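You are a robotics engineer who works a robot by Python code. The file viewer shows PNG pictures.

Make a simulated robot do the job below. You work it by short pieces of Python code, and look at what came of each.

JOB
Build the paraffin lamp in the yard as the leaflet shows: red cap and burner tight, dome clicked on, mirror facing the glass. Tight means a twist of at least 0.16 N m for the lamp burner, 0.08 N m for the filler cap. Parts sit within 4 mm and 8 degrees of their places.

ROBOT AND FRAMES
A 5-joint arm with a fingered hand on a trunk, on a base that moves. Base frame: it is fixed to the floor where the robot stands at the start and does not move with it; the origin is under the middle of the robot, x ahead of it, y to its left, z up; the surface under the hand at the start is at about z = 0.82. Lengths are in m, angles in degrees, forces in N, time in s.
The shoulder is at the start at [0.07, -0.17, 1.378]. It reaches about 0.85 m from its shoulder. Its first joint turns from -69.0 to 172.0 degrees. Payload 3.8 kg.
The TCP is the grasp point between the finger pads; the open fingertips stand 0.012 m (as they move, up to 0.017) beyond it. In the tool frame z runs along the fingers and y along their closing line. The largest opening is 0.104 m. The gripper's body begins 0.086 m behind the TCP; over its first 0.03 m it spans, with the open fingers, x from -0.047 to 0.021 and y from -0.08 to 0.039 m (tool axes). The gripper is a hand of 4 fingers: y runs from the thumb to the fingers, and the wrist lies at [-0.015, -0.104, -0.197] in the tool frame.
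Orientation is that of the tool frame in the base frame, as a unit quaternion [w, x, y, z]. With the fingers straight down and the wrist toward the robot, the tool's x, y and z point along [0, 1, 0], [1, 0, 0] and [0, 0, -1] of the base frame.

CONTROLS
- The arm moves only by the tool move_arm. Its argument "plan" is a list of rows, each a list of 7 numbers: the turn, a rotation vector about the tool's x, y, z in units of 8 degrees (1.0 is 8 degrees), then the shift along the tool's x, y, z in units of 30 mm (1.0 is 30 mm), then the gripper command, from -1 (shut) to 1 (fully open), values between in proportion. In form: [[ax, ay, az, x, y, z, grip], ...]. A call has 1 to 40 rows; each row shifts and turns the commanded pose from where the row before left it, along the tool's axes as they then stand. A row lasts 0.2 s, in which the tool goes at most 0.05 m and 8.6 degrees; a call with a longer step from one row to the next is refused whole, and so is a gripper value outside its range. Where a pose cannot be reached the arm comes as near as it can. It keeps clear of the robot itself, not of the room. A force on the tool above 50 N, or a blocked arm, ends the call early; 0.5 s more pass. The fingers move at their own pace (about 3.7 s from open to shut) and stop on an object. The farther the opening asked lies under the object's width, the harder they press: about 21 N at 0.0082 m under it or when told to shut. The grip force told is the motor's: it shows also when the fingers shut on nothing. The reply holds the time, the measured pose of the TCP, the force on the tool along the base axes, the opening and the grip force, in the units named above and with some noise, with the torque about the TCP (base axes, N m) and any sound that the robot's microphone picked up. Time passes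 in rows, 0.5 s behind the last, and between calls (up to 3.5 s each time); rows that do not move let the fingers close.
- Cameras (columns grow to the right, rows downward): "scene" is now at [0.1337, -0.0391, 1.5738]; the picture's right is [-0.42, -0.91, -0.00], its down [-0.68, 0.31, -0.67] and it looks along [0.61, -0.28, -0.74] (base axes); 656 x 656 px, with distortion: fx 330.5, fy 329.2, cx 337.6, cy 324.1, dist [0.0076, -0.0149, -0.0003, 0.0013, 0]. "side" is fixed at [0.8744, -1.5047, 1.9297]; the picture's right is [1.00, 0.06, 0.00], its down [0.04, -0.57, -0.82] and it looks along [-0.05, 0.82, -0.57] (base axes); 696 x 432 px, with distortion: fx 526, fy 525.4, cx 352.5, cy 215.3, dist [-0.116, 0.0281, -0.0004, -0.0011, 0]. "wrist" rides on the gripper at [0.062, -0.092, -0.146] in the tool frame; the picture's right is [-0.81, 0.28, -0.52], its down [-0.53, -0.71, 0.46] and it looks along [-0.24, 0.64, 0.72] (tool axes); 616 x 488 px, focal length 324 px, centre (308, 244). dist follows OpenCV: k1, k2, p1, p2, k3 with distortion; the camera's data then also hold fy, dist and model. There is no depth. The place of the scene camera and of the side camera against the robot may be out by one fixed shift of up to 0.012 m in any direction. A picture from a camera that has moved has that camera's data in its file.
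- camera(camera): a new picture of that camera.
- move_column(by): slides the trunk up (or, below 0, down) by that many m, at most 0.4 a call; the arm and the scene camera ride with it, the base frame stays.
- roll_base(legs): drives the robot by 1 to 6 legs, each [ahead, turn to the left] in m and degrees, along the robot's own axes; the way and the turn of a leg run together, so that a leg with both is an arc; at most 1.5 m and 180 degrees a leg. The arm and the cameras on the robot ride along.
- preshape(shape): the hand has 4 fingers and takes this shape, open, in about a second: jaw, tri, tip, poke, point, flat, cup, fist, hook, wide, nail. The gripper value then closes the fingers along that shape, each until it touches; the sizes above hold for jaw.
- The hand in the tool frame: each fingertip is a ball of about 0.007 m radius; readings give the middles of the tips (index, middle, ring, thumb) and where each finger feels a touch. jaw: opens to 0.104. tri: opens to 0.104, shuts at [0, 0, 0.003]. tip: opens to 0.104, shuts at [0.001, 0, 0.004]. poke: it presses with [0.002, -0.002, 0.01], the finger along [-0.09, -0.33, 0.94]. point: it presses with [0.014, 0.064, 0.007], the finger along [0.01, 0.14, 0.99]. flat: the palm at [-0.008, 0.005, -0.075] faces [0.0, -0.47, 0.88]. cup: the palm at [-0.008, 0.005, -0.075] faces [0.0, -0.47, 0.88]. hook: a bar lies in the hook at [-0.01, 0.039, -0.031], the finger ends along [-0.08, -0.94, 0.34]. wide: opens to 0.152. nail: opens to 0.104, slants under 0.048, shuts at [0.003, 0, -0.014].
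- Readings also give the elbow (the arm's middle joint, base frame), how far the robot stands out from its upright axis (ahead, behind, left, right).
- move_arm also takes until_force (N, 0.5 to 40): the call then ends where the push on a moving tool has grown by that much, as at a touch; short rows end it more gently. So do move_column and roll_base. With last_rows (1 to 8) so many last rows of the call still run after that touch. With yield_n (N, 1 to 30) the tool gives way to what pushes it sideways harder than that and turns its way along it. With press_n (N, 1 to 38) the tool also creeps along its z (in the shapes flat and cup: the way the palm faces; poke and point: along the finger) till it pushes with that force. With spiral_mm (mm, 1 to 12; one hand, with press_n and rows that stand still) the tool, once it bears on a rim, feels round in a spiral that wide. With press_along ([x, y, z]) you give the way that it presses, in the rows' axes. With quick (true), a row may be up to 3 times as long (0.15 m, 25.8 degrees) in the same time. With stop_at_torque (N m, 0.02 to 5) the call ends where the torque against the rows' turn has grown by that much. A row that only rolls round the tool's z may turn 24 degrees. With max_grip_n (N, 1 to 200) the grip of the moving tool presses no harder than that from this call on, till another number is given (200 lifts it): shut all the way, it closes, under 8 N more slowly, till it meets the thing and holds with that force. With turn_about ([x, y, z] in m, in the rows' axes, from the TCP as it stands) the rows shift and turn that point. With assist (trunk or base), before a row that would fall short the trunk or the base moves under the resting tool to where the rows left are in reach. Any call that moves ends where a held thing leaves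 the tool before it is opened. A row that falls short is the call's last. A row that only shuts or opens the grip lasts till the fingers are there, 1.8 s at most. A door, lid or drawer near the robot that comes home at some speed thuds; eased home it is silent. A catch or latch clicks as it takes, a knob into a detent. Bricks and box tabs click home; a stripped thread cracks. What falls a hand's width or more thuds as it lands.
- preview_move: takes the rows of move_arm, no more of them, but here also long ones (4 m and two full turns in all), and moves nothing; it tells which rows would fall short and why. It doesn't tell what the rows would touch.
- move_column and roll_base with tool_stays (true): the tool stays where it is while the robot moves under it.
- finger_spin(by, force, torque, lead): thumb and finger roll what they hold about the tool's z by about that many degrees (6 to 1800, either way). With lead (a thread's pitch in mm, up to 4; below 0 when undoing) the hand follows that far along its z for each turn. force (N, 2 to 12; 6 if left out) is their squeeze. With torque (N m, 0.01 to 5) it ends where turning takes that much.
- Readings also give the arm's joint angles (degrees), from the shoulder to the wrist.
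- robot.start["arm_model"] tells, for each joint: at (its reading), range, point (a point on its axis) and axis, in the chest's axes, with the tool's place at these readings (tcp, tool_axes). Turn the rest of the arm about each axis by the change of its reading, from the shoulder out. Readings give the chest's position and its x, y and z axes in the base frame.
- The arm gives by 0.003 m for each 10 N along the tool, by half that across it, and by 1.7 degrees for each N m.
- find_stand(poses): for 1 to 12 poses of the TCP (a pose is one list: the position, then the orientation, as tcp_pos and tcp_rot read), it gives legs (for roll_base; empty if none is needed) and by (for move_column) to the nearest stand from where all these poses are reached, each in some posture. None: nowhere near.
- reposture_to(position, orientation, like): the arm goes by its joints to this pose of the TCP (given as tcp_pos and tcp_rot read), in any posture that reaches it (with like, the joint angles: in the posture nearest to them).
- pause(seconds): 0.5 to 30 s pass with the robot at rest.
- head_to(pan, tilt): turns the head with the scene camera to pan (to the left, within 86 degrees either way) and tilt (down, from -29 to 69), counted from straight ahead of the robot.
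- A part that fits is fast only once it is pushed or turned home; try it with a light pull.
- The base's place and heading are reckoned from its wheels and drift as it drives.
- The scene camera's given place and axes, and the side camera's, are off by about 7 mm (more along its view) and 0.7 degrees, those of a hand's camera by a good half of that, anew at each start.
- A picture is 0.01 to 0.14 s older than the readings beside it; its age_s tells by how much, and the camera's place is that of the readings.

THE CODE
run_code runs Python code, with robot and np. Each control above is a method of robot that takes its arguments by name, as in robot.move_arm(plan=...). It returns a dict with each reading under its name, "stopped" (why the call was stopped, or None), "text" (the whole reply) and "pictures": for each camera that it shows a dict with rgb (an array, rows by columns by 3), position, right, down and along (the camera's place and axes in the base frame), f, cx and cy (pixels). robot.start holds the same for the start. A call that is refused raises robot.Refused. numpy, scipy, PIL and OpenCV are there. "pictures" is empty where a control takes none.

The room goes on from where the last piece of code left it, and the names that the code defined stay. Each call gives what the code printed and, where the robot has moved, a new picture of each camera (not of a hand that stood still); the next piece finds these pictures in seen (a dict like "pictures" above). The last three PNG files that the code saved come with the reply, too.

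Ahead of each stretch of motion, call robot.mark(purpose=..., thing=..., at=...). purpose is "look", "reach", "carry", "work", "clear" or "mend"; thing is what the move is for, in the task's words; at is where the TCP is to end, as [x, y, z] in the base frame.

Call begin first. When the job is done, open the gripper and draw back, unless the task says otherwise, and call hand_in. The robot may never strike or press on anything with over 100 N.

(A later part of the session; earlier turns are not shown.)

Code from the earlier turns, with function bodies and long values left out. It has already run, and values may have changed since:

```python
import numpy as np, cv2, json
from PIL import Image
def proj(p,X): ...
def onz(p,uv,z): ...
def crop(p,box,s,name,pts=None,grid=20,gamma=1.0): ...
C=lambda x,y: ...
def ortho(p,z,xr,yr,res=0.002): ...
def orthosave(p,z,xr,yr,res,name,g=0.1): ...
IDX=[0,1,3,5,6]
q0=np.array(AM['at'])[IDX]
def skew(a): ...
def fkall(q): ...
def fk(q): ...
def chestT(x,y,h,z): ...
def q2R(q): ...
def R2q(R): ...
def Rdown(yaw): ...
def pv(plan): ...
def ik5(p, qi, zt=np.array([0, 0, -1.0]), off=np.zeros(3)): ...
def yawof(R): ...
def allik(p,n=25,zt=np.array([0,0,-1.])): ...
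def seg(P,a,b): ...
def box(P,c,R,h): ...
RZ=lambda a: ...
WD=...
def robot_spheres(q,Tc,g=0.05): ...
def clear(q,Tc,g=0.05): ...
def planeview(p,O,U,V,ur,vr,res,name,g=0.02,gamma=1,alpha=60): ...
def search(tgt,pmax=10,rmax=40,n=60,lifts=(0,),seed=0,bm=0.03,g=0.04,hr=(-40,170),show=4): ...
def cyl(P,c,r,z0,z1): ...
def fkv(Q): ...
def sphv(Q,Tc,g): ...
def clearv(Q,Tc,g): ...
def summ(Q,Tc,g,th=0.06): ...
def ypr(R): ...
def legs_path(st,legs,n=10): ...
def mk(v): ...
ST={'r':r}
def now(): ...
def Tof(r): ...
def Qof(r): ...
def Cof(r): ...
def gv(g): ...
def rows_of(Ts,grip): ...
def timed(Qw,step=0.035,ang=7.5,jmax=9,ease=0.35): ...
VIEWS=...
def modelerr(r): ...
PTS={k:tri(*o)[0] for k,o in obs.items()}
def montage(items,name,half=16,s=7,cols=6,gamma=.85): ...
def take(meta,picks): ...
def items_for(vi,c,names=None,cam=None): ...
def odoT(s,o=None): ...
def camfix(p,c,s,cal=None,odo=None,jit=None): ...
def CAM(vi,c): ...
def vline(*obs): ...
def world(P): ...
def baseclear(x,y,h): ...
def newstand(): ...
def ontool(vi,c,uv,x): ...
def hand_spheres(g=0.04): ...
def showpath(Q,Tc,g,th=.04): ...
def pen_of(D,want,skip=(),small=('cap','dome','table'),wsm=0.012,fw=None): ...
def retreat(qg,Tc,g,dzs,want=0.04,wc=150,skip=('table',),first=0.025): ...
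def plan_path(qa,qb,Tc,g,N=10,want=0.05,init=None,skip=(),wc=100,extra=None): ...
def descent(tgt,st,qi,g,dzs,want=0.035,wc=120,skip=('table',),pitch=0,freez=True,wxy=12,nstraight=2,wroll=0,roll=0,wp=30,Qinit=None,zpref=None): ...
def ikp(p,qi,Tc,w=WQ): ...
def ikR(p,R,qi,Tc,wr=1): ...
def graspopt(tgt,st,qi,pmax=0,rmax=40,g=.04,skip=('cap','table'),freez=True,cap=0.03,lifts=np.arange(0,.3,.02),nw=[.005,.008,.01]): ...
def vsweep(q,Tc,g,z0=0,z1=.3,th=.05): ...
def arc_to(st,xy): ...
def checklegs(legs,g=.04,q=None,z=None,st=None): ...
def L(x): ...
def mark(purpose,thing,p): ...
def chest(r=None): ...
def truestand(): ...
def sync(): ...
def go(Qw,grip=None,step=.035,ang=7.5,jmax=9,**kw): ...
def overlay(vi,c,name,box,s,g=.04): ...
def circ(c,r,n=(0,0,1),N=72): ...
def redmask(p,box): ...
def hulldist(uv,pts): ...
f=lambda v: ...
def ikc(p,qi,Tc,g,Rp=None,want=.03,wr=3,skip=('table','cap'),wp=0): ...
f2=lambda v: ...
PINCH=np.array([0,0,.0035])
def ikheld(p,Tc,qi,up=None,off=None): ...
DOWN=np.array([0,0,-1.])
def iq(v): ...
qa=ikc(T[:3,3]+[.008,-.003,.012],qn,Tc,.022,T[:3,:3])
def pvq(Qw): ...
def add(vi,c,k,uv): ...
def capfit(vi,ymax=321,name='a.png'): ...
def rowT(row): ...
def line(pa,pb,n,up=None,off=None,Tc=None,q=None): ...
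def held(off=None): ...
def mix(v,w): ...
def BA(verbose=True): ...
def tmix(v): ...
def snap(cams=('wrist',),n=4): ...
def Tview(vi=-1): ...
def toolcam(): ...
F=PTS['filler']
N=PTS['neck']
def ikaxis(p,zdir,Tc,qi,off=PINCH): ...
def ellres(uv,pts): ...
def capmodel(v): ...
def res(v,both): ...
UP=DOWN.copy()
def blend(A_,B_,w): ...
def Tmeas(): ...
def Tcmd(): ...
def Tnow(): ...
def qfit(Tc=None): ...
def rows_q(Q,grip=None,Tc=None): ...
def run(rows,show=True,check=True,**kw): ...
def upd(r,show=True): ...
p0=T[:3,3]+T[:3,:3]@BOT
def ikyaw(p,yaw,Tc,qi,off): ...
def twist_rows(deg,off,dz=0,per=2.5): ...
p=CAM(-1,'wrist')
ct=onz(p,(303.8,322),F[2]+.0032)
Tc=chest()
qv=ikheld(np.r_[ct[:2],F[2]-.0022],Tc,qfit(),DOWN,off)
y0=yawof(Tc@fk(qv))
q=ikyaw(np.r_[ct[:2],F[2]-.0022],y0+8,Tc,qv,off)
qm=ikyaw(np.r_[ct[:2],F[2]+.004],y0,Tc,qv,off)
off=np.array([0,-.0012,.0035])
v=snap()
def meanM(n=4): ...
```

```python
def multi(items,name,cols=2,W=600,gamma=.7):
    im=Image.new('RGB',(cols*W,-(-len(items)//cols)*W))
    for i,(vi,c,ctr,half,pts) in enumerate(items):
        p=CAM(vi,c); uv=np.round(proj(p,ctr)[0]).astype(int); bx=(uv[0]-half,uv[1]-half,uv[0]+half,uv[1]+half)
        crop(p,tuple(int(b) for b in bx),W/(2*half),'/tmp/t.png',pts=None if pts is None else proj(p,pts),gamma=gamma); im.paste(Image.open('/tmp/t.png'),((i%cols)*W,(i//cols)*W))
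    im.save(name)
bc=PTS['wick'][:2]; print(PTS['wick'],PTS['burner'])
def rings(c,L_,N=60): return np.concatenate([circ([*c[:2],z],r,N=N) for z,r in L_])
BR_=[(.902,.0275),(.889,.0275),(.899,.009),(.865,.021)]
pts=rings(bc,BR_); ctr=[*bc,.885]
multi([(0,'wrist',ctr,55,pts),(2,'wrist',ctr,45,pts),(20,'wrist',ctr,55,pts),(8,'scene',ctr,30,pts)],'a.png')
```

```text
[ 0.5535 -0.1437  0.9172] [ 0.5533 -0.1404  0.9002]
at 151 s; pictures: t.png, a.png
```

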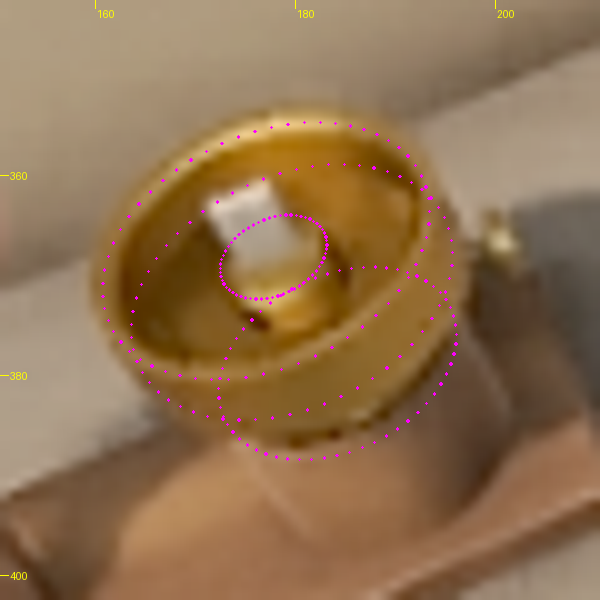

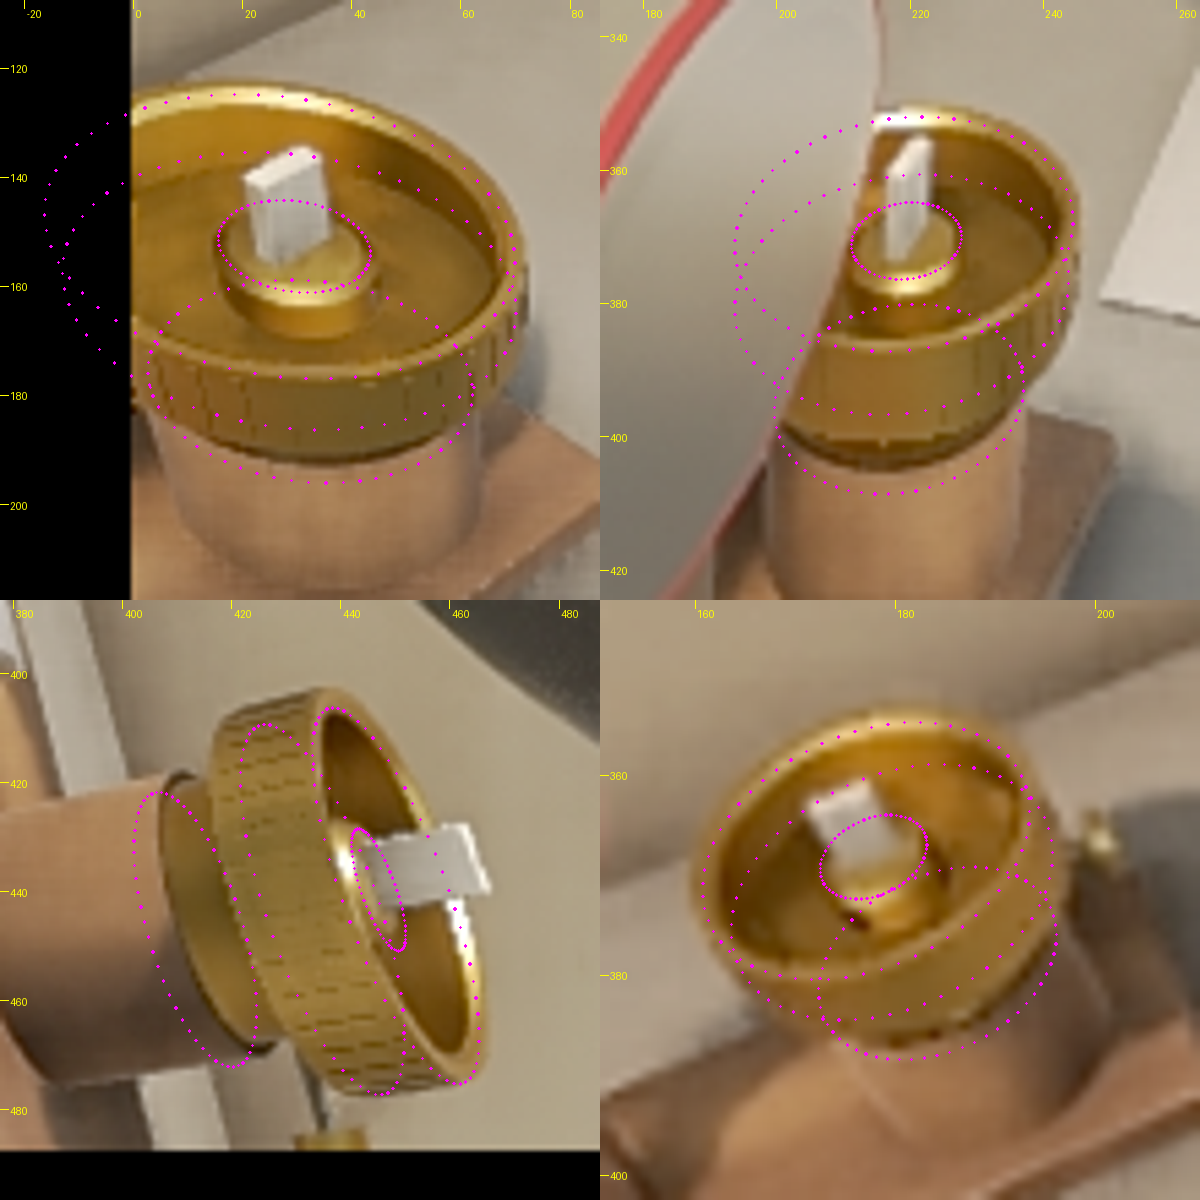

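```python
st=truestand(); print(st)
WD['burner']=bc.copy(); WD['tank']=N[:2]+[.007,.002]
def world(P,_w=world):
    D=_w(P); zt=WD['zt']
    if WD.get('burner') is not None: D['burner']=np.minimum(cyl(P,WD['burner'],.029,.884,.9025),cyl(P,WD['burner'],.021,zt,.9))
    D['tank']=np.minimum(cyl(P,WD['tank'],.064,zt,.895),cyl(P,WD['tank'],WD.get('tr',.018),zt,WD.get('ztop',.921)))
    return D
for z in (1.478,1.44,1.40,1.36,1.32):
    Tc=chestT(*st[:3],z)
    for dz in (0,.03,.06):
        q=ikheld(np.r_[bc,.8935+dz],Tc,[-15,35,105,-60,60],DOWN,PINCH); print(z,dz,q.round(0),ypr(Tc@fk(q)),summ(q,Tc,.074,.04))
    for zz in (.945,1.0):
        q=ikheld(np.r_[WD['tank'],zz],Tc,[-30,15,125,-60,20],DOWN,PINCH); print('    neck',q.round(0),ypr(Tc@fk(q)))
```

```text
[  0.5556  -0.69   139.482    1.4782]
1.478 0 [-20.  33.  94. -49.  58.] [100.   0.   0.] {'leaf': (0.011, 0, 1), 'burner': (0.008, 0, 22), 'mirror': (0.014, 0, 4)}
1.478 0.03 [-21.  35. 100. -57.  64.] [95.5  0.   0. ] {'leaf': (0.015, 0, 1), 'burner': (0.019, 0, 8), 'mirror': (0.032, 0, 12)}
1.478 0.06 [-21.  37. 107. -67.  70.] [89.1  0.   0. ] {'leaf': (0.027, 0, 1), 'nwall': (0.039, 0, 7)}
    neck [-38.  22. 122. -49.  30.] [128.9   0.   -0. ]
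    neck [-40.  28. 133. -59.  37.] [127.1  -0.   -0. ]
1.44 0 [-21.  36. 102. -59.  65.] [94. -0. -0.] {'leaf': (0.018, 0, 1), 'burner': (0.008, 0, 22), 'mirror': (0.015, 0, 4)}
1.44 0.03 [-20.  38. 108. -69.  72.] [87.  0.  0.] {'leaf': (0.026, 0, 1), 'nwall': (0.039, 0, 7), 'burner': (0.019, 0, 8), 'mirror': (0.033, 0, 13)}
1.44 0.06 [-18.  38. 113. -82.  79.] [77.6  0.  -0. ] {'nwall': (0.039, 0, 6), 'mirror': (0.037, 0, 22)}
    neck [-39.  26. 130. -56.  35.] [127.9  -0.   -0. ]
    neck [-39.  32. 141. -67.  43.] [124.6   0.    0. ]
1.4 0 [-20.  38. 110. -73.  74.] [84.1  0.   0. ] {'leaf': (0.029, 0, 1), 'nwall': (0.039, 0, 6), 'burner': (0.008, 0, 22), 'mirror': (0.017, 0, 4)}
1.4 0.03 [-17.  38. 114. -86.  81.] [74. -0. -0.] {'nwall': (0.039, 0, 6), 'burner': (0.019, 0, 8), 'mirror': (0.032, 0, 13)}
1.4 0.06 [ -12.   38.  117. -100.   87.] [62.2  0.  -0. ] {'mirror': (0.029, 0, 22)}
    neck [-40.  30. 138. -64.  40.] [125.8  -0.   -0. ]
    neck [-56.  84. 141. -39.  67.] [159.7  -0.   -0. ]
1.36 0 [-16.  38. 115. -90.  83.] [70.2  0.  -0. ] {'leaf': (0.036, 0, 37), 'nwall': (0.039, 0, 6), 'burner': (0.008, 0, 22), 'mirror': (0.019, 0, 4)}
1.36 0.03 [ -10.   38.  118. -104.   89.] [58.1  0.   0. ] {'burner': (0.019, 0, 8), 'mirror': (0.026, 0, 19)}
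IK miss [-0.7 -0.2 -0.6 -1.2 -1.4 -0. ]
1.36 0.06 [  -6.   38.  119. -114.   93.] [50.1  0.5 -0. ] {'mirror': (0.023, 0, 22)}
IK miss [-0.8  3.  -7.2  1.7 -1.5 -0. ]
    neck [-39.  34. 143. -71.  46.] [123.3   0.6   0.2]
IK miss [-15.    3.2 -19.6  -4.3   0.8  -0. ]
    neck [-55.  94. 143. -41.  77.] [161.   -1.2  -0.2]
1.32 0 [  -8.   37.  118. -109.   92.] [53.8  0.  -0. ] {'leaf': (0.027, 0, 36), 'burner': (0.008, 0, 22), 'mirror': (0.011, 0, 19)}
IK miss [-1.8 -0.4 -1.7 -2.8 -3.6 -0.1]
1.32 0.03 [  -6.   39.  121. -114.   91.] [52.8  1.3 -0. ] {'leaf': (0.034, 0, 36), 'burner': (0.018, 0, 8), 'mirror': (0.022, 0, 19)}
IK miss [ -5.2  -1.   -5.7  -7.1 -11.4  -0.5]
1.32 0.06 [  -7.   41.  127. -114.   87.] [60.1  3.8 -0.1] {'burner': (0.039, 0, 22), 'mirror': (0.029, 0, 22)}
IK miss [ -8.    1.9 -10.5  -2.9   0.7  -0. ]
    neck [-55.  90. 143. -43.  74.] [158.5  -0.8  -0.1]
IK miss [-22.2  46.1 -49.  -10.4  24.2  -1.7]
    neck [ -11.   26.  143. -114.   53.] [94.4 -7.2 -2.4]
at 151 s; pictures: none, as the robot has not moved
```

```python
import inspect
import types
done=['snap','avg','CAM','Tview','toolcam','proj','ray','onz','tri','circ','rings','crop','multi','montage','take','add','BA','newstand','sync','chest','truestand','ikheld','ikaxis','ikyaw','line','held','qfit','Tnow','Tcmd','timed','rows_q','gv','pv','run','upd','mark','twist_rows','meanM']
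snap(('scene','side','wrist'),n=6); vi=len(VIEWS)-1; print(vi)
Image.fromarray(np.asarray(VIEWS[vi]['scene']['rgb']).astype('uint8')).resize((1200,1200),Image.BICUBIC).save('a.png')
Image.fromarray(np.asarray(VIEWS[vi]['wrist']['rgb']).astype('uint8')).resize((1232,976),Image.BICUBIC).save('b.png')
p=CAM(vi,'side')
crop(p,(160,30,520,220),4,'c.png')
```

```text
view 34
34
at 151 s; pictures: a.png, b.png, c.png
```

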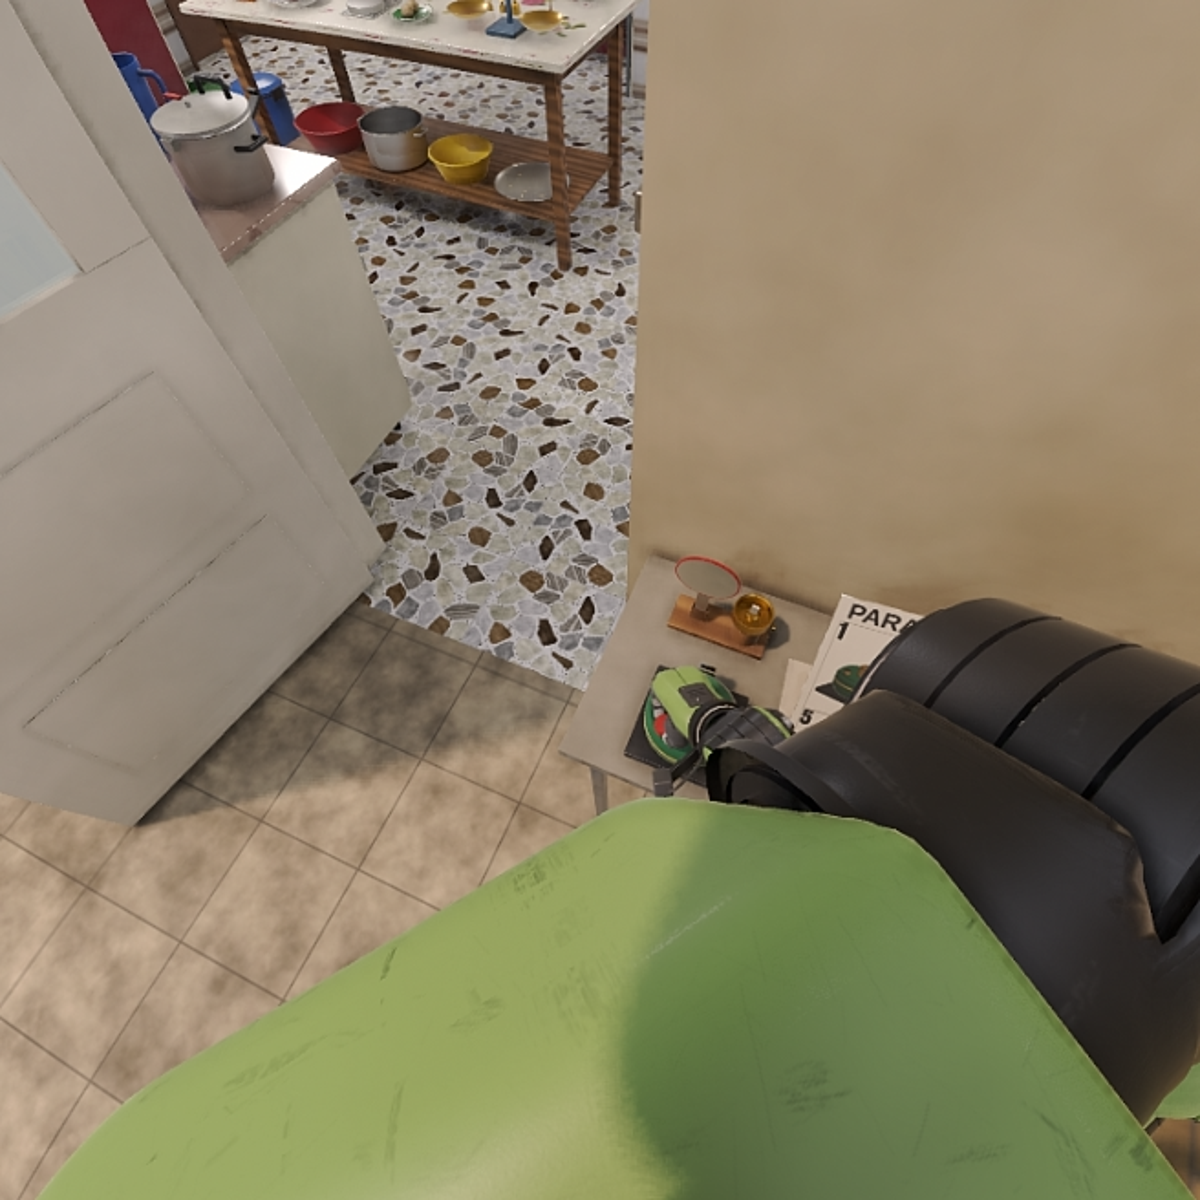

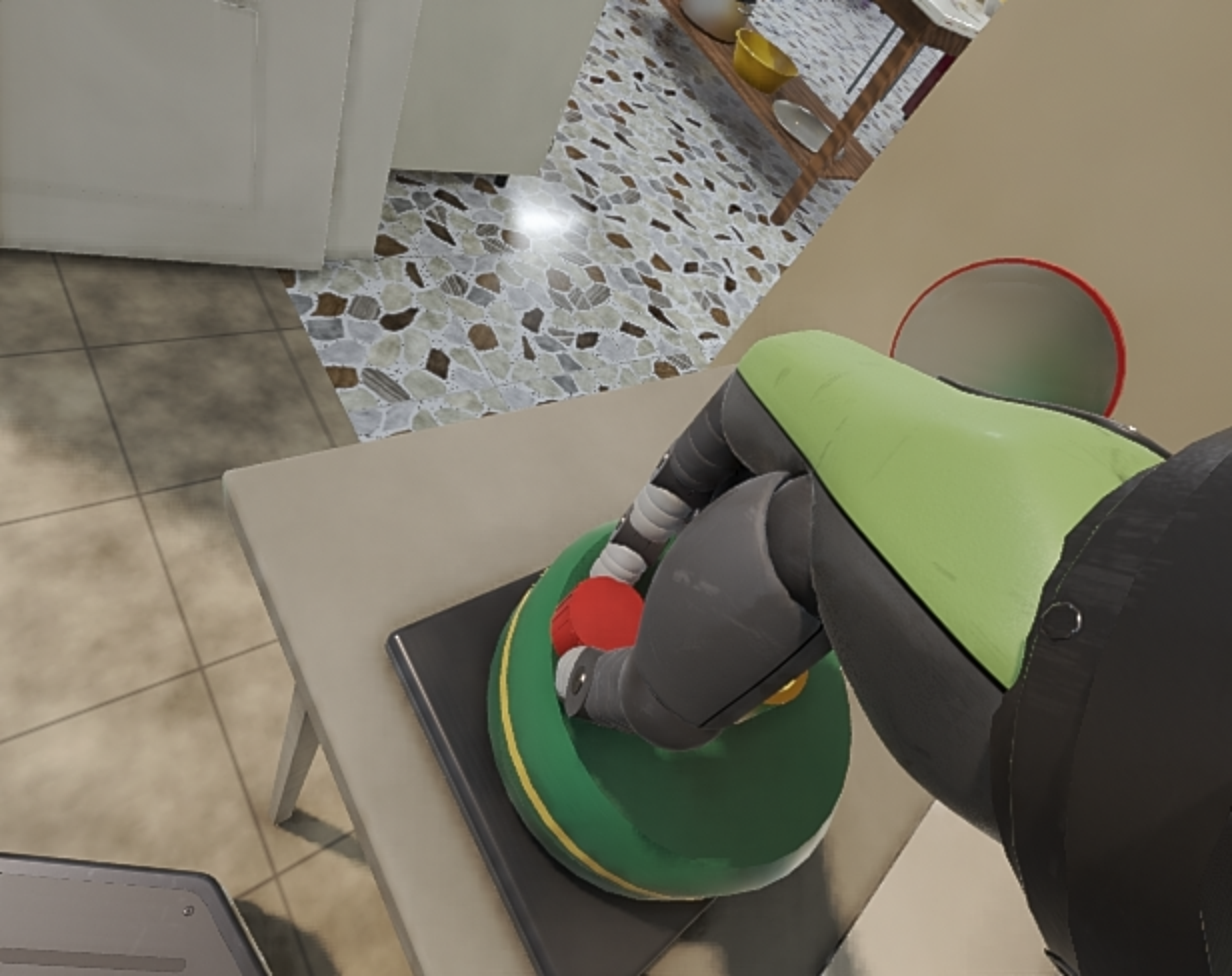

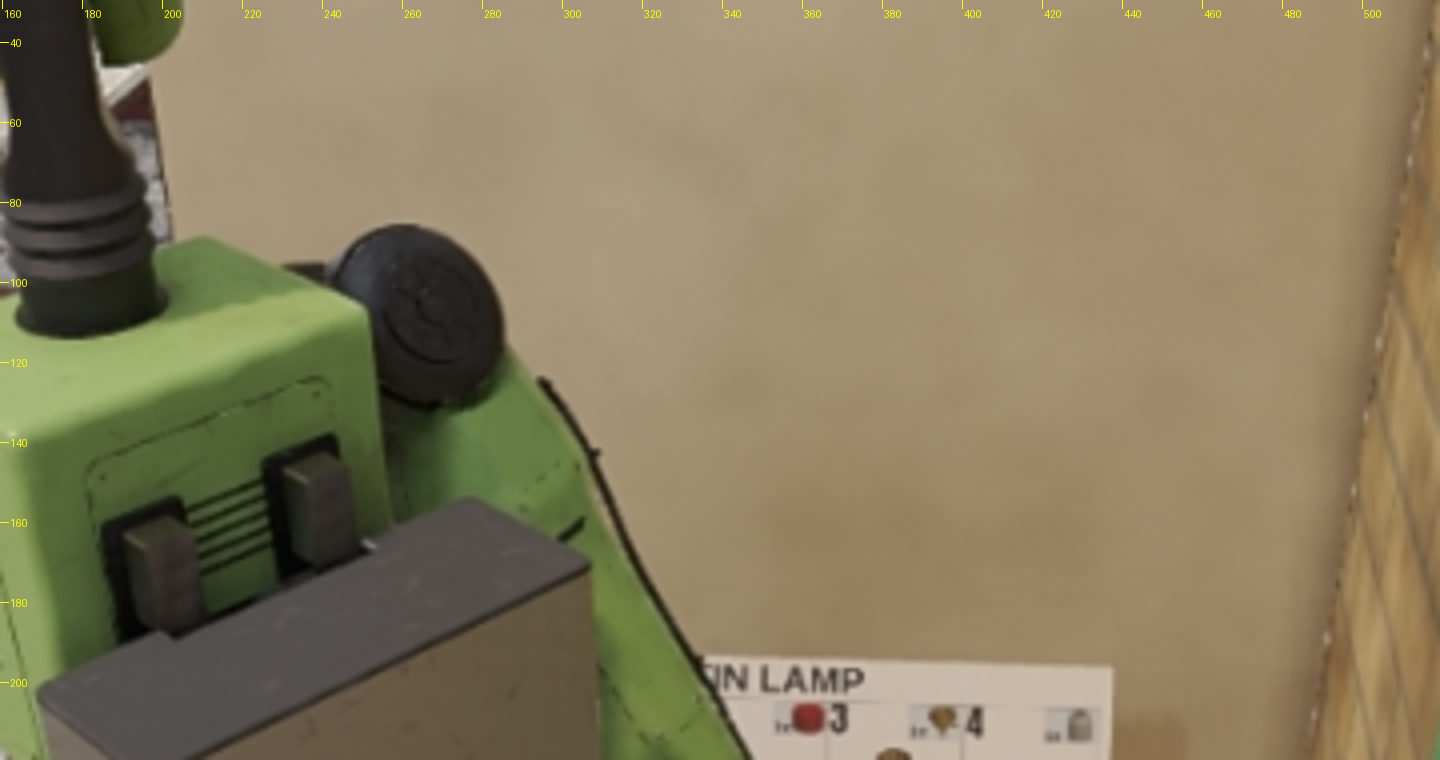

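```python
ctr=(PTS['leafBL']+PTS['leafTR'])/2
for i,v in enumerate(VIEWS):
    for c in ('scene','side','wrist'):
        if c in v:
            p=CAM(i,c); d=ctr-p['position']; 
            if d@p['along']>0.05:
                uv=proj(p,ctr)[0]; H,W=p['rgb'].shape[:2]
                if -50<uv[0]<W+50 and -50<uv[1]<H+50: print(i,c,uv.round(),'dist %.2f'%np.linalg.norm(d),'px/m %.0f'%(p['f']/(d@p['along'])))
```

```text
0 scene [305. 277.] dist 0.97 px/m 344
0 side [366. 244.] dist 1.58 px/m 334
0 wrist [289.  71.] dist 0.51 px/m 719
2 scene [354. 315.] dist 0.97 px/m 340
2 side [366. 244.] dist 1.58 px/m 334
2 wrist [349. 254.] dist 0.61 px/m 539
3 scene [353. 315.] dist 0.97 px/m 340
3 side [366. 244.] dist 1.58 px/m 334
3 wrist [425. 537.] dist 0.64 px/m 706
4 scene [ 56. 481.] dist 0.86 px/m 542
4 side [366. 244.] dist 1.58 px/m 334
5 scene [474. 490.] dist 0.84 px/m 471
5 side [366. 244.] dist 1.58 px/m 334
6 scene [347. 403.] dist 0.82 px/m 414
6 side [366. 244.] dist 1.58 px/m 334
6 wrist [122. 125.] dist 0.38 px/m 1036
7 scene [347. 404.] dist 0.82 px/m 413
7 side [366. 244.] dist 1.58 px/m 334
7 wrist [101. -28.] dist 0.44 px/m 1074
8 scene [351. 323.] dist 0.59 px/m 565
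8 side [366. 244.] dist 1.58 px/m 334
12 wrist [145.  36.] dist 0.47 px/m 888
13 scene [534. 410.] dist 0.85 px/m 464
18 scene [534. 410.] dist 0.85 px/m 464
34 scene [534. 410.] dist 0.85 px/m 464
34 side [366. 244.] dist 1.58 px/m 334
at 151 s; pictures: none, as the robot has not moved
```

```python
TL,TR_,BL=PTS['leafTL'],PTS['leafTR'],PTS['leafBL']
U=(TR_-TL);lu=np.linalg.norm(U);U/=lu;V=BL-TL;lv=np.linalg.norm(V);V/=lv
planeview(CAM(6,'wrist'),TL,U,V,(0,lu),(0,lv),.0003,'a.png',g=1,alpha=0)
planeview(CAM(8,'scene'),TL,U,V,(0,lu),(0,lv),.0003,'b.png',g=1,alpha=0)
planeview(CAM(0,'wrist'),TL,U,V,(0,lu),(0,lv),.0003,'c.png',g=1,alpha=0)
```

```text
at 151 s; pictures: a.png, b.png, c.png
```

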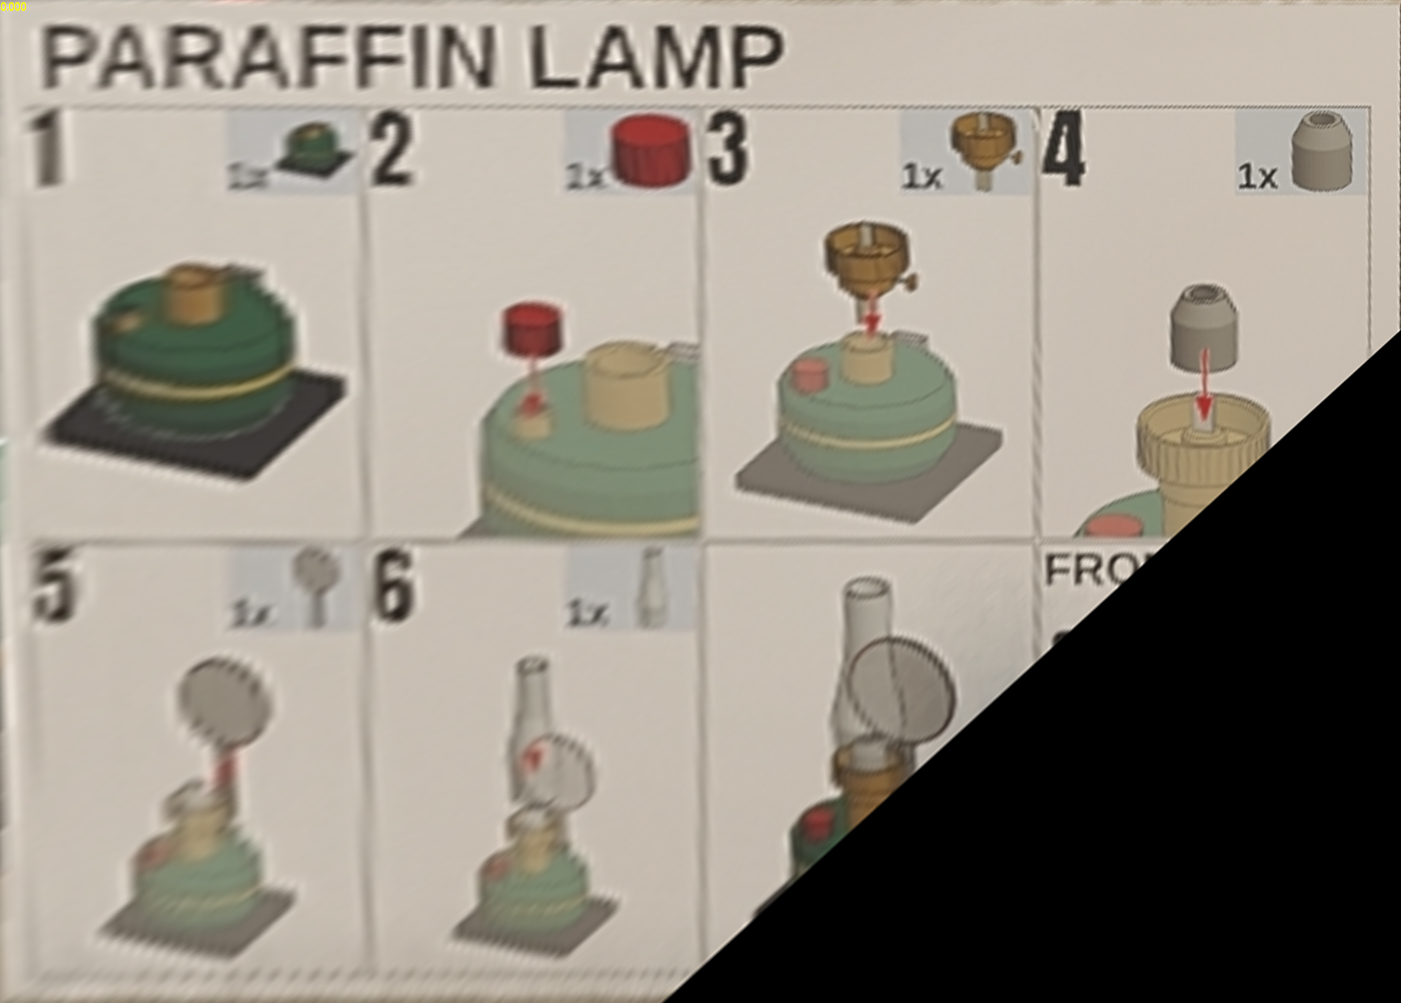

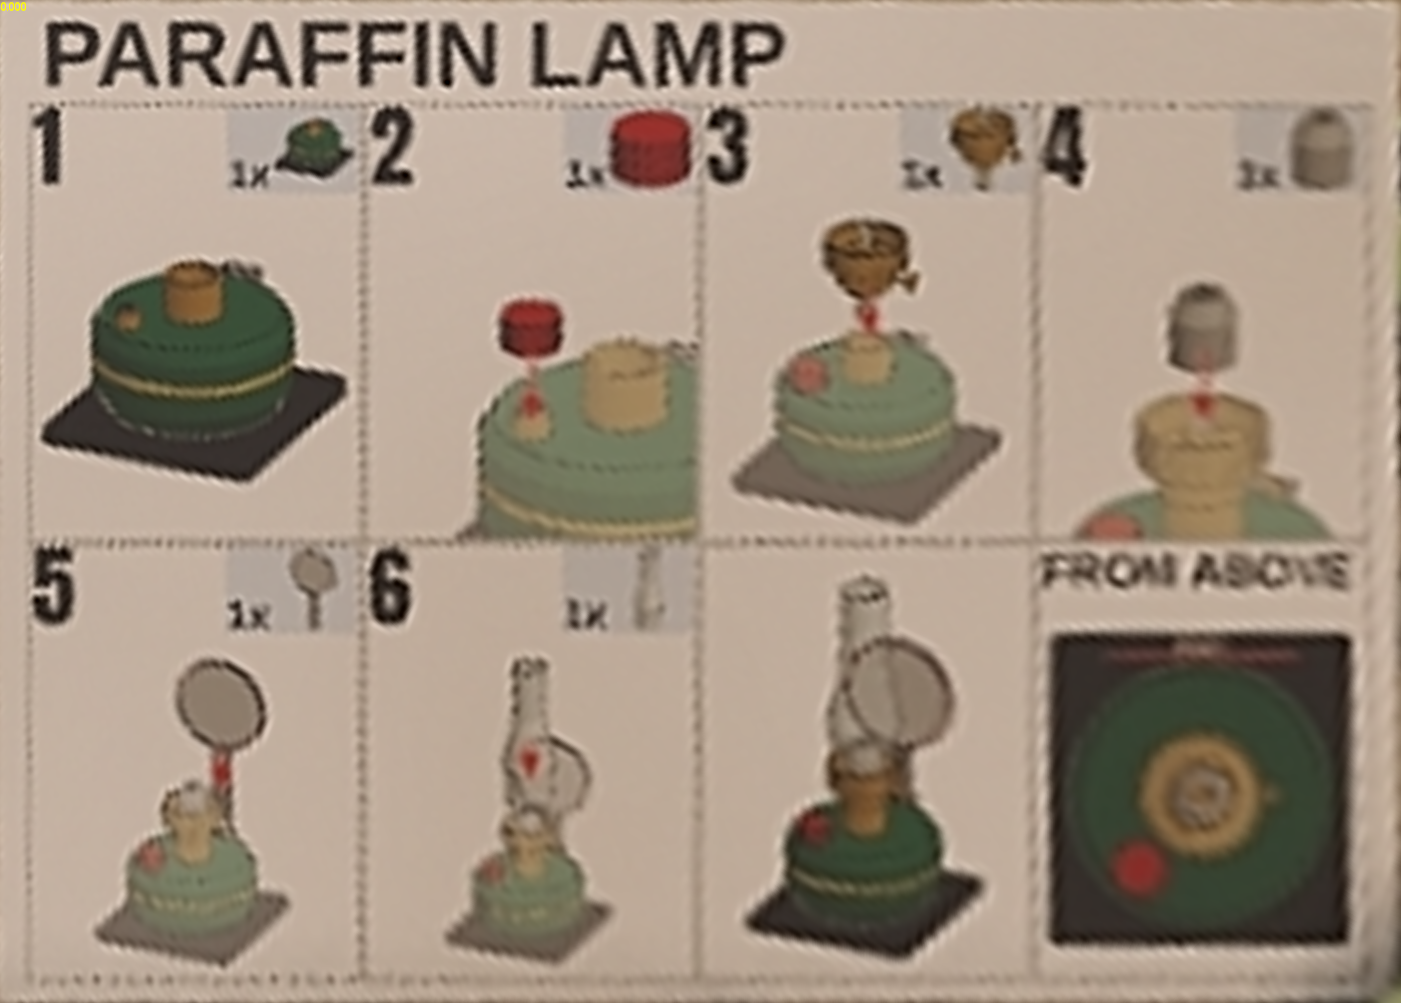

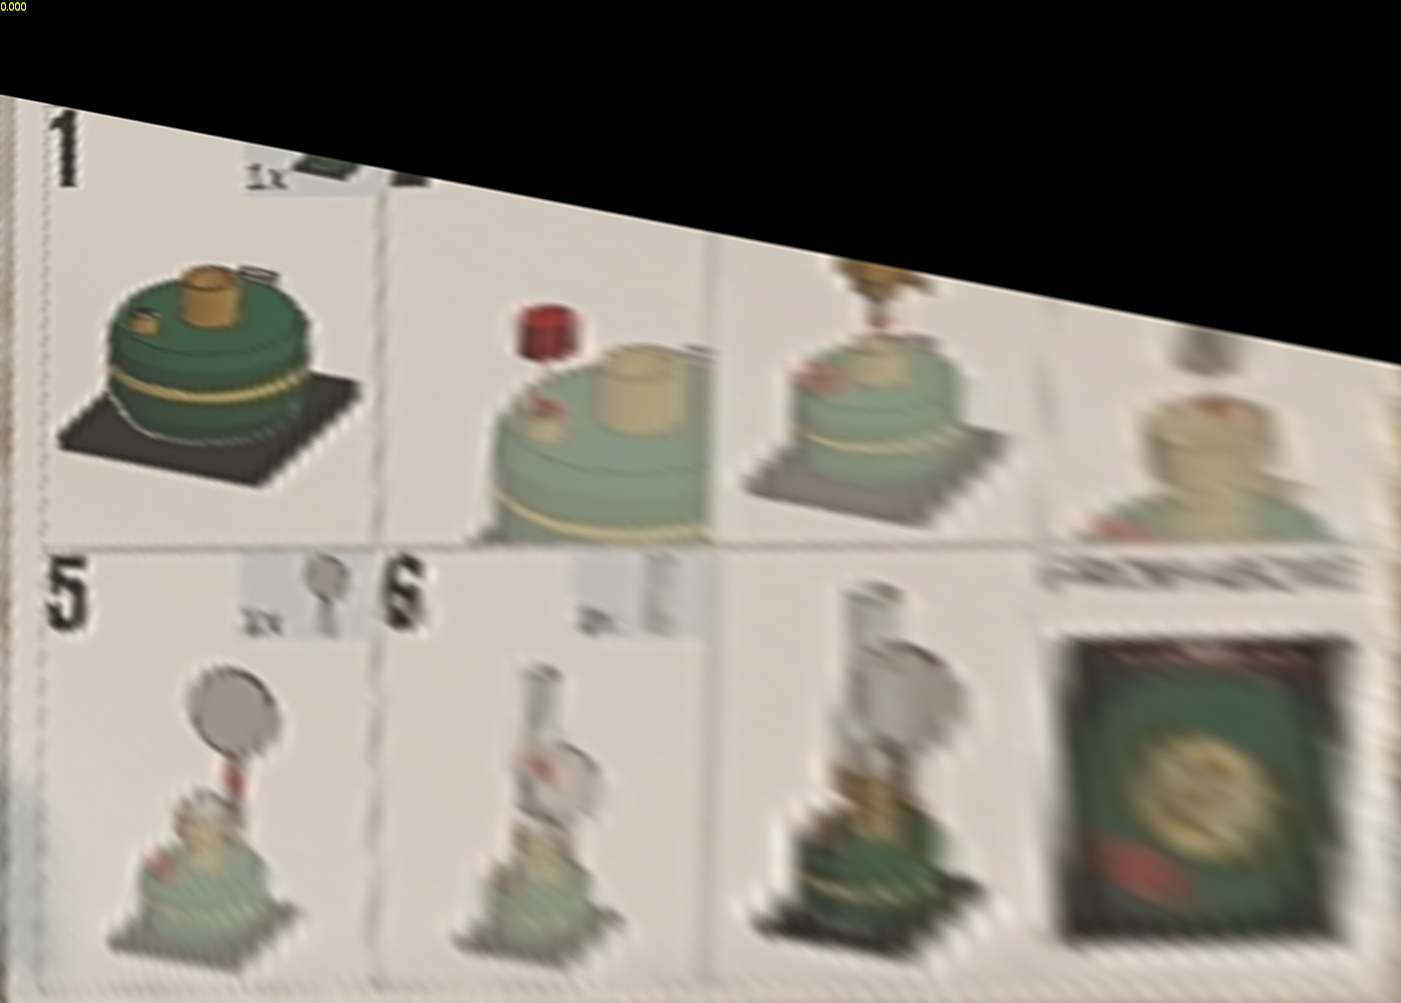

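```python
Tc=chest(); q0=qfit(); p0=held(PINCH); print(truestand(),q0,p0,ST['r']['trunk travel left (down, up)'],ST['r']['opening'])
bc=np.array([.5535,-.1437,.8935])
qa=ikheld(p0+[0,0,.025],Tc,q0,UP,PINCH); qb=ikheld(p0+[0.004,0.012,.08],Tc,qa,UP,PINCH)
showpath([q0,qa,qb],Tc,.04)
# what does wrist camera see from qb
def camat(T):
    c=toolcam(); return dict(position=T[:3,:3]@c['position']+T[:3,3],right=T[:3,:3]@c['right'],down=T[:3,:3]@c['down'],along=T[:3,:3]@c['along'],f=c['f'],cx=c['cx'],cy=c['cy'])
print(proj(camat(Tc@fk(qb)),np.array([[.509,-.3145,.921],[.51,-.248,.896],bc])))
for dz in (.06,.07,.08,.09,.10):
    qh=ikheld(bc+[0,0,dz],Tc,np.array([-20,38,110,-73,74.]),UP,PINCH)
    print(dz,qh.round(),ypr(Tc@fk(qh)),vsweep(qh,Tc,.074,-dz,0,.04))
```

```text
Traceback (most recent call last):
  File "code88", line 1, in <module>
    Tc=chest(); q0=qfit(); p0=held(PINCH); print(truestand(),q0,p0,ST['r']['trunk travel left (down, up)'],ST['r']['opening'])
                                                                                                           ~~~~~~~^^^^^^^^^^^
KeyError: 'opening'
at 151 s; pictures: none, as the robot has not moved
```

```python
print({k:v for k,v in ST['r'].items() if k not in('pictures','text')})
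Tc=chest(); q0=qfit(); p0=held(PINCH); print(truestand(),q0,p0)
bc=np.array([.5535,-.1437,.8935])
qa=ikheld(p0+[0,0,.025],Tc,q0,UP,PINCH); qb=ikheld(p0+[0.004,0.012,.08],Tc,qa,UP,PINCH)
showpath([q0,qa,qb],Tc,.04)
def camat(T):
    c=toolcam(); return dict(position=T[:3,:3]@c['position']+T[:3,3],right=T[:3,:3]@c['right'],down=T[:3,:3]@c['down'],along=T[:3,:3]@c['along'],f=c['f'],cx=c['cx'],cy=c['cy'])
print(proj(camat(Tc@fk(qb)),np.array([[.509,-.3145,.921],[.51,-.248,.896],bc])))
for dz in (.06,.07,.08,.09,.10):
    qh=ikheld(bc+[0,0,dz],Tc,np.array([-20,38,110,-73,74.]),UP,PINCH)
    print(dz,qh.round(),ypr(Tc@fk(qh)),vsweep(qh,Tc,.074,-dz,0,.04))
```

```text
{'stopped': None, 't': 151.3, 'tcp_pos': [0.5105, -0.3445, 0.9082], 'tcp_rot': [-0.05, -0.292, 0.955, -0.014], 'wrist_force': [-1.6, 0.3, 0.7], 'mean force': [-1.72, 0.14, -0.19], 'ft_torque': [0.04, 0.0, 0.18], 'finger_gap': 0.0217, 'gripper_force': 9.9, 'shape': 'tip', 'fingertips': [[-0.0003, 0.0159, 0.0041], [-0.0094, -0.0016, -0.0595], [-0.0246, -0.0039, -0.0646], [-0.0008, -0.0178, 0.0026]], 'touch': [[0.0001, 0.0128, 0.0033], None, None, [0.0001, -0.0128, 0.0011]], 'joint angles': [-35.4, 12.2, 0.0, 113.7, 0.0, -41.4, 26.1], 'elbow': [0.8094, -0.5801, 1.1943], 'trunk travel left (down, up)': [-0.931, 0.009], 'robot x, y, heading': [0.576, -0.6924, 137.7], 'stands out': [0.327, 0.272, 0.309, 0.309], 'chest position': [0.5767, -0.6925, 1.4773], 'chest axes': [[-0.7399, 0.6727, -0.0003], [-0.6727, -0.7399, 0.0001], [-0.0002, 0.0003, 1.0]], 'head pan, tilt': [-30.0, 60.0]}
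[  0.602   -0.9357 139.482    1.2546] [-33.6135   3.9798 116.599  -47.9101  32.2621] [ 0.4792 -0.3453  0.9039]
[-34.   4. 117. -48.  32.] [ 0.461 -0.343  0.908] [139.5   0.   -0. ] {'tank': (0.002, 22)}
[-28.  -3. 103.  -8.  -8.] [ 0.479 -0.345  0.932] [-179.   -0.    0.] {'tank': (0.007, 22)}
[-28.   4.  90.  22. -24.] [ 0.483 -0.333  0.987] [-151.8   -0.     0. ] {}
[[245.1454 382.4766]
 [284.5812 468.5725]
 [335.9955 685.9455]]
0.06 [-39.   1.  72. -13.  40.] [126.5  -0.   -0. ] {'leaf': (-0.029, 0, 0), 'nwall': (0.039, 0, 15), 'burner': (0.008, 0, 22), 'mirror': (0.006, 0, 5)}
0.07 [-38.   1.  71. -10.  37.] [129.5   0.    0. ] {'leaf': (-0.032, 0, 0), 'nwall': (0.038, 0, 15), 'burner': (0.008, 0, 22), 'mirror': (0.004, 0, 5)}
0.08 [-36.   0.  70.  -7.  34.] [132.4   0.   -0. ] {'leaf': (-0.035, 0, 0), 'nwall': (0.038, 0, 15), 'burner': (0.008, 0, 22), 'mirror': (0.003, 0, 5)}
0.09 [-35.   0.  69.  -4.  32.] [135.2   0.   -0. ] {'leaf': (-0.038, 0, 0), 'nwall': (0.038, 0, 15), 'burner': (0.008, 0, 22), 'mirror': (0.001, 0, 5)}
0.1 [-34.  -0.  68.  -0.  30.] [137.9   0.   -0. ] {'leaf': (-0.04, 0, 0), 'nwall': (0.038, 0, 15), 'burner': (0.008, 0, 22), 'mirror': (-0.0, 0, 5)}
at 151 s; pictures: none, as the robot has not moved
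```

```python
q0=np.array(robot.start['arm_model']['at'])[IDX]
import dis,copy
def gl(code):
    s={i.argval for i in dis.get_instructions(code) if i.opname=='LOAD_GLOBAL'}
    for k in code.co_consts:
        if isinstance(k,types.CodeType): s|=gl(k)
    return s
core=done+['summ','showpath','vsweep','plan_path','graspopt','checklegs','baseclear','ikc','ikR','ypr','yawof','chestT','fk','go','pvq','arc_to','planeview','ontool','items_for','overlay','hulldist','vline','c2','_world0']
need=set(core); todo=list(core)
while todo:
    k_=todo.pop(); v_=globals().get(k_)
    if isinstance(v_,types.FunctionType) and v_.__globals__ is globals():
        for m_ in gl(v_.__code__):
            if m_ in globals() and m_ not in need: need.add(m_); todo.append(m_)
print(sorted(need))
PROT={k:globals()[k] for k in need if k not in('UP','BOT','HELD','SHAPE')}
def guard():
    bad=[k for k,v in PROT.items() if globals()[k] is not v]
    for k in bad: globals()[k]=PROT[k]
    if bad: raise RuntimeError('restored overwritten helpers: %s'%bad)
_mark0=mark
def mark(purpose,thing,p): guard(); _mark0(purpose,thing,p)
PROT['mark']=mark
print(truestand(),qfit())
```

```text
['BA', 'BOT', 'CAL', 'CAM', 'CMD', 'CT_P', 'CT_R', 'Cof', 'GRIP', 'HELD', 'IDX', 'Image', 'ImageDraw', 'JIT', 'JS', 'Kd', 'L', 'LOG', 'OBS', 'OCT', 'ODO', 'OPIV', 'PT', 'PTS', 'PchipInterpolator', 'Qof', 'RNG', 'RR', 'RZ', 'Rc', 'Rot', 'SH', 'SHAPE', 'SK', 'SK2', 'ST', 'STAND', 'T0', 'TABLEPTS', 'TOBS', 'TW', 'Tcmd', 'Tmeas', 'Tnow', 'Tof', 'Tview', 'UP', 'VIEWS', 'WD', 'WQ', '_world0', 'add', 'arc_to', 'avg', 'baseclear', 'blend', 'box', 'c2', 'camfix', 'checklegs', 'chest', 'chestT', 'circ', 'clearv', 'crop', 'cv2', 'cyl', 'fk', 'fkall', 'fkv', 'go', 'graspopt', 'gv', 'hand_spheres', 'held', 'hulldist', 'ikR', 'ikaxis',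 'ikc', 'ikheld', 'ikyaw', 'items_for', 'least_squares', 'legs_path', 'line', 'mark', 'meanM', 'minimize', 'mix', 'montage', 'multi', 'newstand', 'np', 'odoT', 'ontool', 'onz', 'overlay', 'pen_of', 'plan_path', 'planeview', 'proj', 'pv', 'pvq', 'q0', 'q2R', 'qfit', 'ray', 'rings', 'robot', 'rowT', 'rows_of', 'rows_q', 'run', 'sd', 'seg', 'showpath', 'snap', 'sphv', 'summ', 'sync', 'take', 'timed', 'tmix', 'toolcam', 'tri', 'truestand', 'twist_rows', 'upd', 'vline', 'vsweep', 'world', 'yawof', 'ypr']
[  0.5556  -0.69   139.482    1.4782] [-35.2922  12.1212 113.572  -41.3891  26.0861]
at 151 s; pictures: none, as the robot has not moved
```

```python
guard()
Tc=chest(); qn=qfit(); pn=held(PINCH); print(pn)
qa=ikheld(pn+[0,0,.025],Tc,qn,UP,PINCH); qb=ikheld(pn+[0.006,0.016,.085],Tc,qa,UP,PINCH)
showpath([qn,qa,qb],Tc,.04)
print(proj(camat(Tc@fk(qb)),np.array([[.509,-.3145,.921],[.51,-.248,.896],bc])))
for dz in (.06,.07,.08,.09,.10):
    qh=ikheld(bc+[0,0,dz],Tc,np.array([-20,38,110,-73,74.]),UP,PINCH)
    print(dz,qh.round(),ypr(Tc@fk(qh)),vsweep(qh,Tc,.074,-dz,0,.04))
```

```text
[ 0.4792 -0.3453  0.9039]
[-35.  12. 114. -41.  26.] [ 0.479 -0.344  0.907] [125.7   0.    5.9] {'tank': (0.001, 22)}
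[-36.  12. 120. -47.  16.] [ 0.479 -0.345  0.932] [133.4  -0.    0. ] {'tank': (0.026, 8)}
[-36.  19. 131. -59.  26.] [ 0.485 -0.329  0.992] [130.  -0.  -0.] {}
[[283.927  360.5137]
 [327.1063 335.9103]
 [407.7563 336.3007]]
0.06 [-21.  37. 106. -66.  70.] [89.2  0.   0. ] {'leaf': (0.023, 2, 1), 'nwall': (0.04, 0, 7), 'burner': (0.008, 0, 22), 'mirror': (0.016, 0, 4)}
0.07 [-20.  38. 108. -70.  72.] [86.5 -0.   0. ] {'leaf': (0.026, 2, 1), 'nwall': (0.039, 0, 7), 'burner': (0.008, 0, 22), 'mirror': (0.016, 0, 4)}
0.08 [-20.  38. 110. -74.  74.] [83.6  0.  -0. ] {'leaf': (0.029, 2, 1), 'nwall': (0.039, 0, 6), 'burner': (0.008, 0, 22), 'mirror': (0.017, 0, 4)}
0.09 [-19.  38. 112. -78.  77.] [80.4  0.  -0. ] {'leaf': (0.033, 2, 1), 'nwall': (0.039, 0, 6), 'burner': (0.008, 0, 22), 'mirror': (0.017, 0, 4)}
0.1 [-18.  38. 113. -82.  79.] [77. -0.  0.] {'leaf': (0.038, 2, 1), 'nwall': (0.039, 0, 6), 'burner': (0.008, 0, 22), 'mirror': (0.018, 0, 4)}
at 151 s; pictures: none, as the robot has not moved
```

```python
mark('clear','filler cap',(Tc@fk(qb))[:3,3])
Qs=timed(np.array([qn,qa,qb]),step=.03)
rws=rows_q(Qs,gv(.036)); 
zs=(Tc@fkv(Qs)[0])[1:,2,3]
for r_,z_ in zip(rws,zs): r_[6]=gv(.036 if z_<.95 else .074)
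rws=[[0,0,0,0,0,0,gv(.036)]]+rws
r=run(rws)
snap(('scene','wrist'),n=6)
```

```text
{'stopped': None, 't': 154.6, 'wrist_force': [-0.2, -0.4, 0.1], 'ft_torque': [-0.01, 0.02, 0.02], 'finger_gap': 0.0751, 'gripper_force': 0.0, 'fingertips': [[-0.0001, 0.0441, 0.0041], [-0.0083, -0.0043, -0.0471], [-0.0244, -0.0073, -0.0558], [0.0, -0.045, 0.0033]], 'joint angles': [-36.3, 19.4, 0.0, 131.6, 0.0, -59.6, 26.3], "joints allow a turn about the tool's z of": [0.0, 0.0]}
   map tcp [ 0.4861 -0.3286  0.9941] [129.7   0.    0. ] err [1.  0.7 1.7]
view 35
at 155 s; pictures: scene, wrist, side
```

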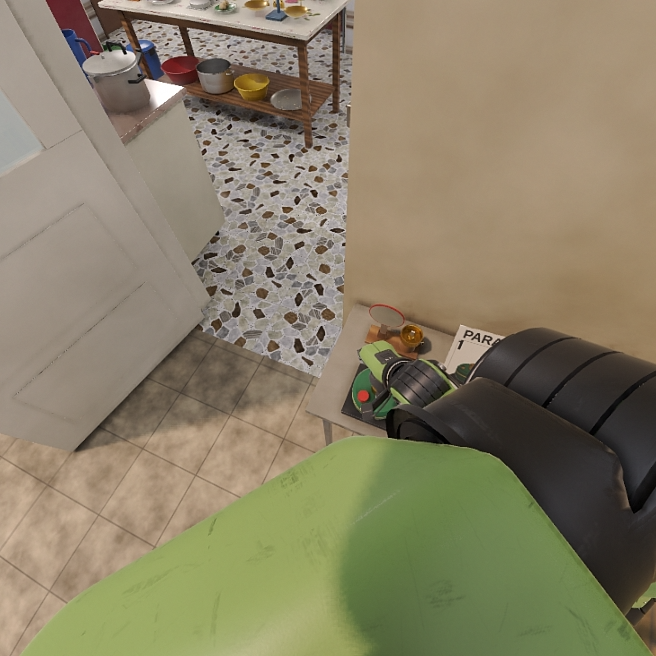

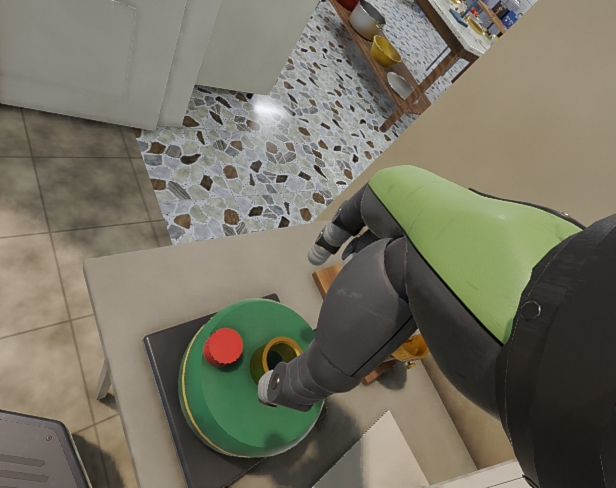

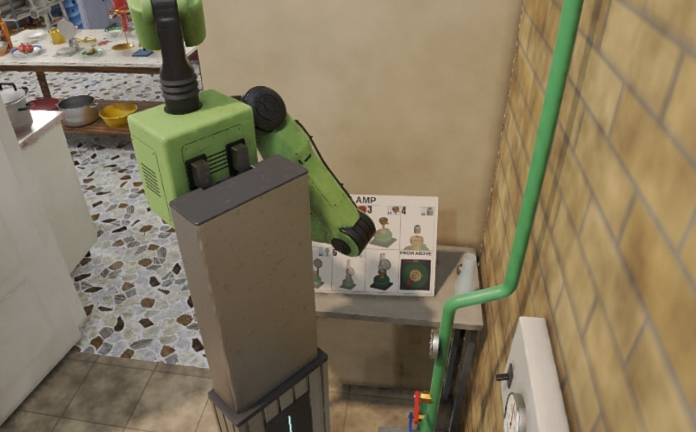

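```python
NK=np.array([.5095,-.3145,.921])
pts=np.r_[rings(NK,[(.921,.018),(.921,.0135),(.8952,.018),(.8952,.0565)],N=36),rings([.4797,-.3452],[(.9097,.0125)],N=24)]
multi([(35,'wrist',NK+[-.012,-.012,0],50,pts),(35,'wrist',NK+[-.012,-.012,0],50,None)],'a.png',W=800)
qh=ikheld(bc+[0,0,.08],Tc,np.array([-20,38,110,-73,74.]),UP,PINCH)
Qp,cost=plan_path(qfit(),qh,Tc,.074,N=8,want=.04,wc=150)
showpath(Qp,Tc,.074,.06)
```

```text
[-37.  19. 131. -59.  26.] [ 0.485 -0.329  0.993] [129.9  -0.    0. ] {}
[-35.  22. 128. -62.  33.] [ 0.5   -0.313  0.979] [124.3  -3.   -0.3] {'tank': (0.054, 22)}
[-33.  25. 126. -65.  39.] [ 0.515 -0.296  0.968] [118.3  -5.4  -1.2] {'tank': (0.044, 22)}
[-31.  27. 123. -68.  45.] [ 0.53  -0.278  0.961] [112.3  -7.1  -2.9] {'tank': (0.04, 22)}
[-29.  30. 121. -73.  50.] [ 0.546 -0.256  0.96 ] [106.4  -8.   -5.7] {'leaf': (0.045, 18), 'tank': (0.046, 22), 'burner': (0.057, 8), 'mirror': (0.053, 6)}
[-27.  33. 119. -78.  54.] [ 0.564 -0.228  0.967] [99.9 -7.7 -9.4] {'leaf': (0.032, 18), 'burner': (0.048, 8), 'mirror': (0.034, 6)}
[-23.  37. 115. -81.  60.] [ 0.572 -0.185  0.978] [ 93.8  -4.3 -10.7] {'leaf': (0.035, 3), 'mirror': (0.036, 7)}
[-21.  38. 112. -78.  67.] [ 0.563 -0.158  0.98 ] [89.  -1.3 -6.2] {'leaf': (0.039, 2), 'nwall': (0.053, 6), 'mirror': (0.044, 8)}
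[-20.  38. 110. -74.  74.] [ 0.553 -0.144  0.977] [83.6  0.  -0. ] {'leaf': (0.04, 2), 'nwall': (0.039, 6), 'mirror': (0.042, 22)}
at 155 s; pictures: t.png, a.png
```

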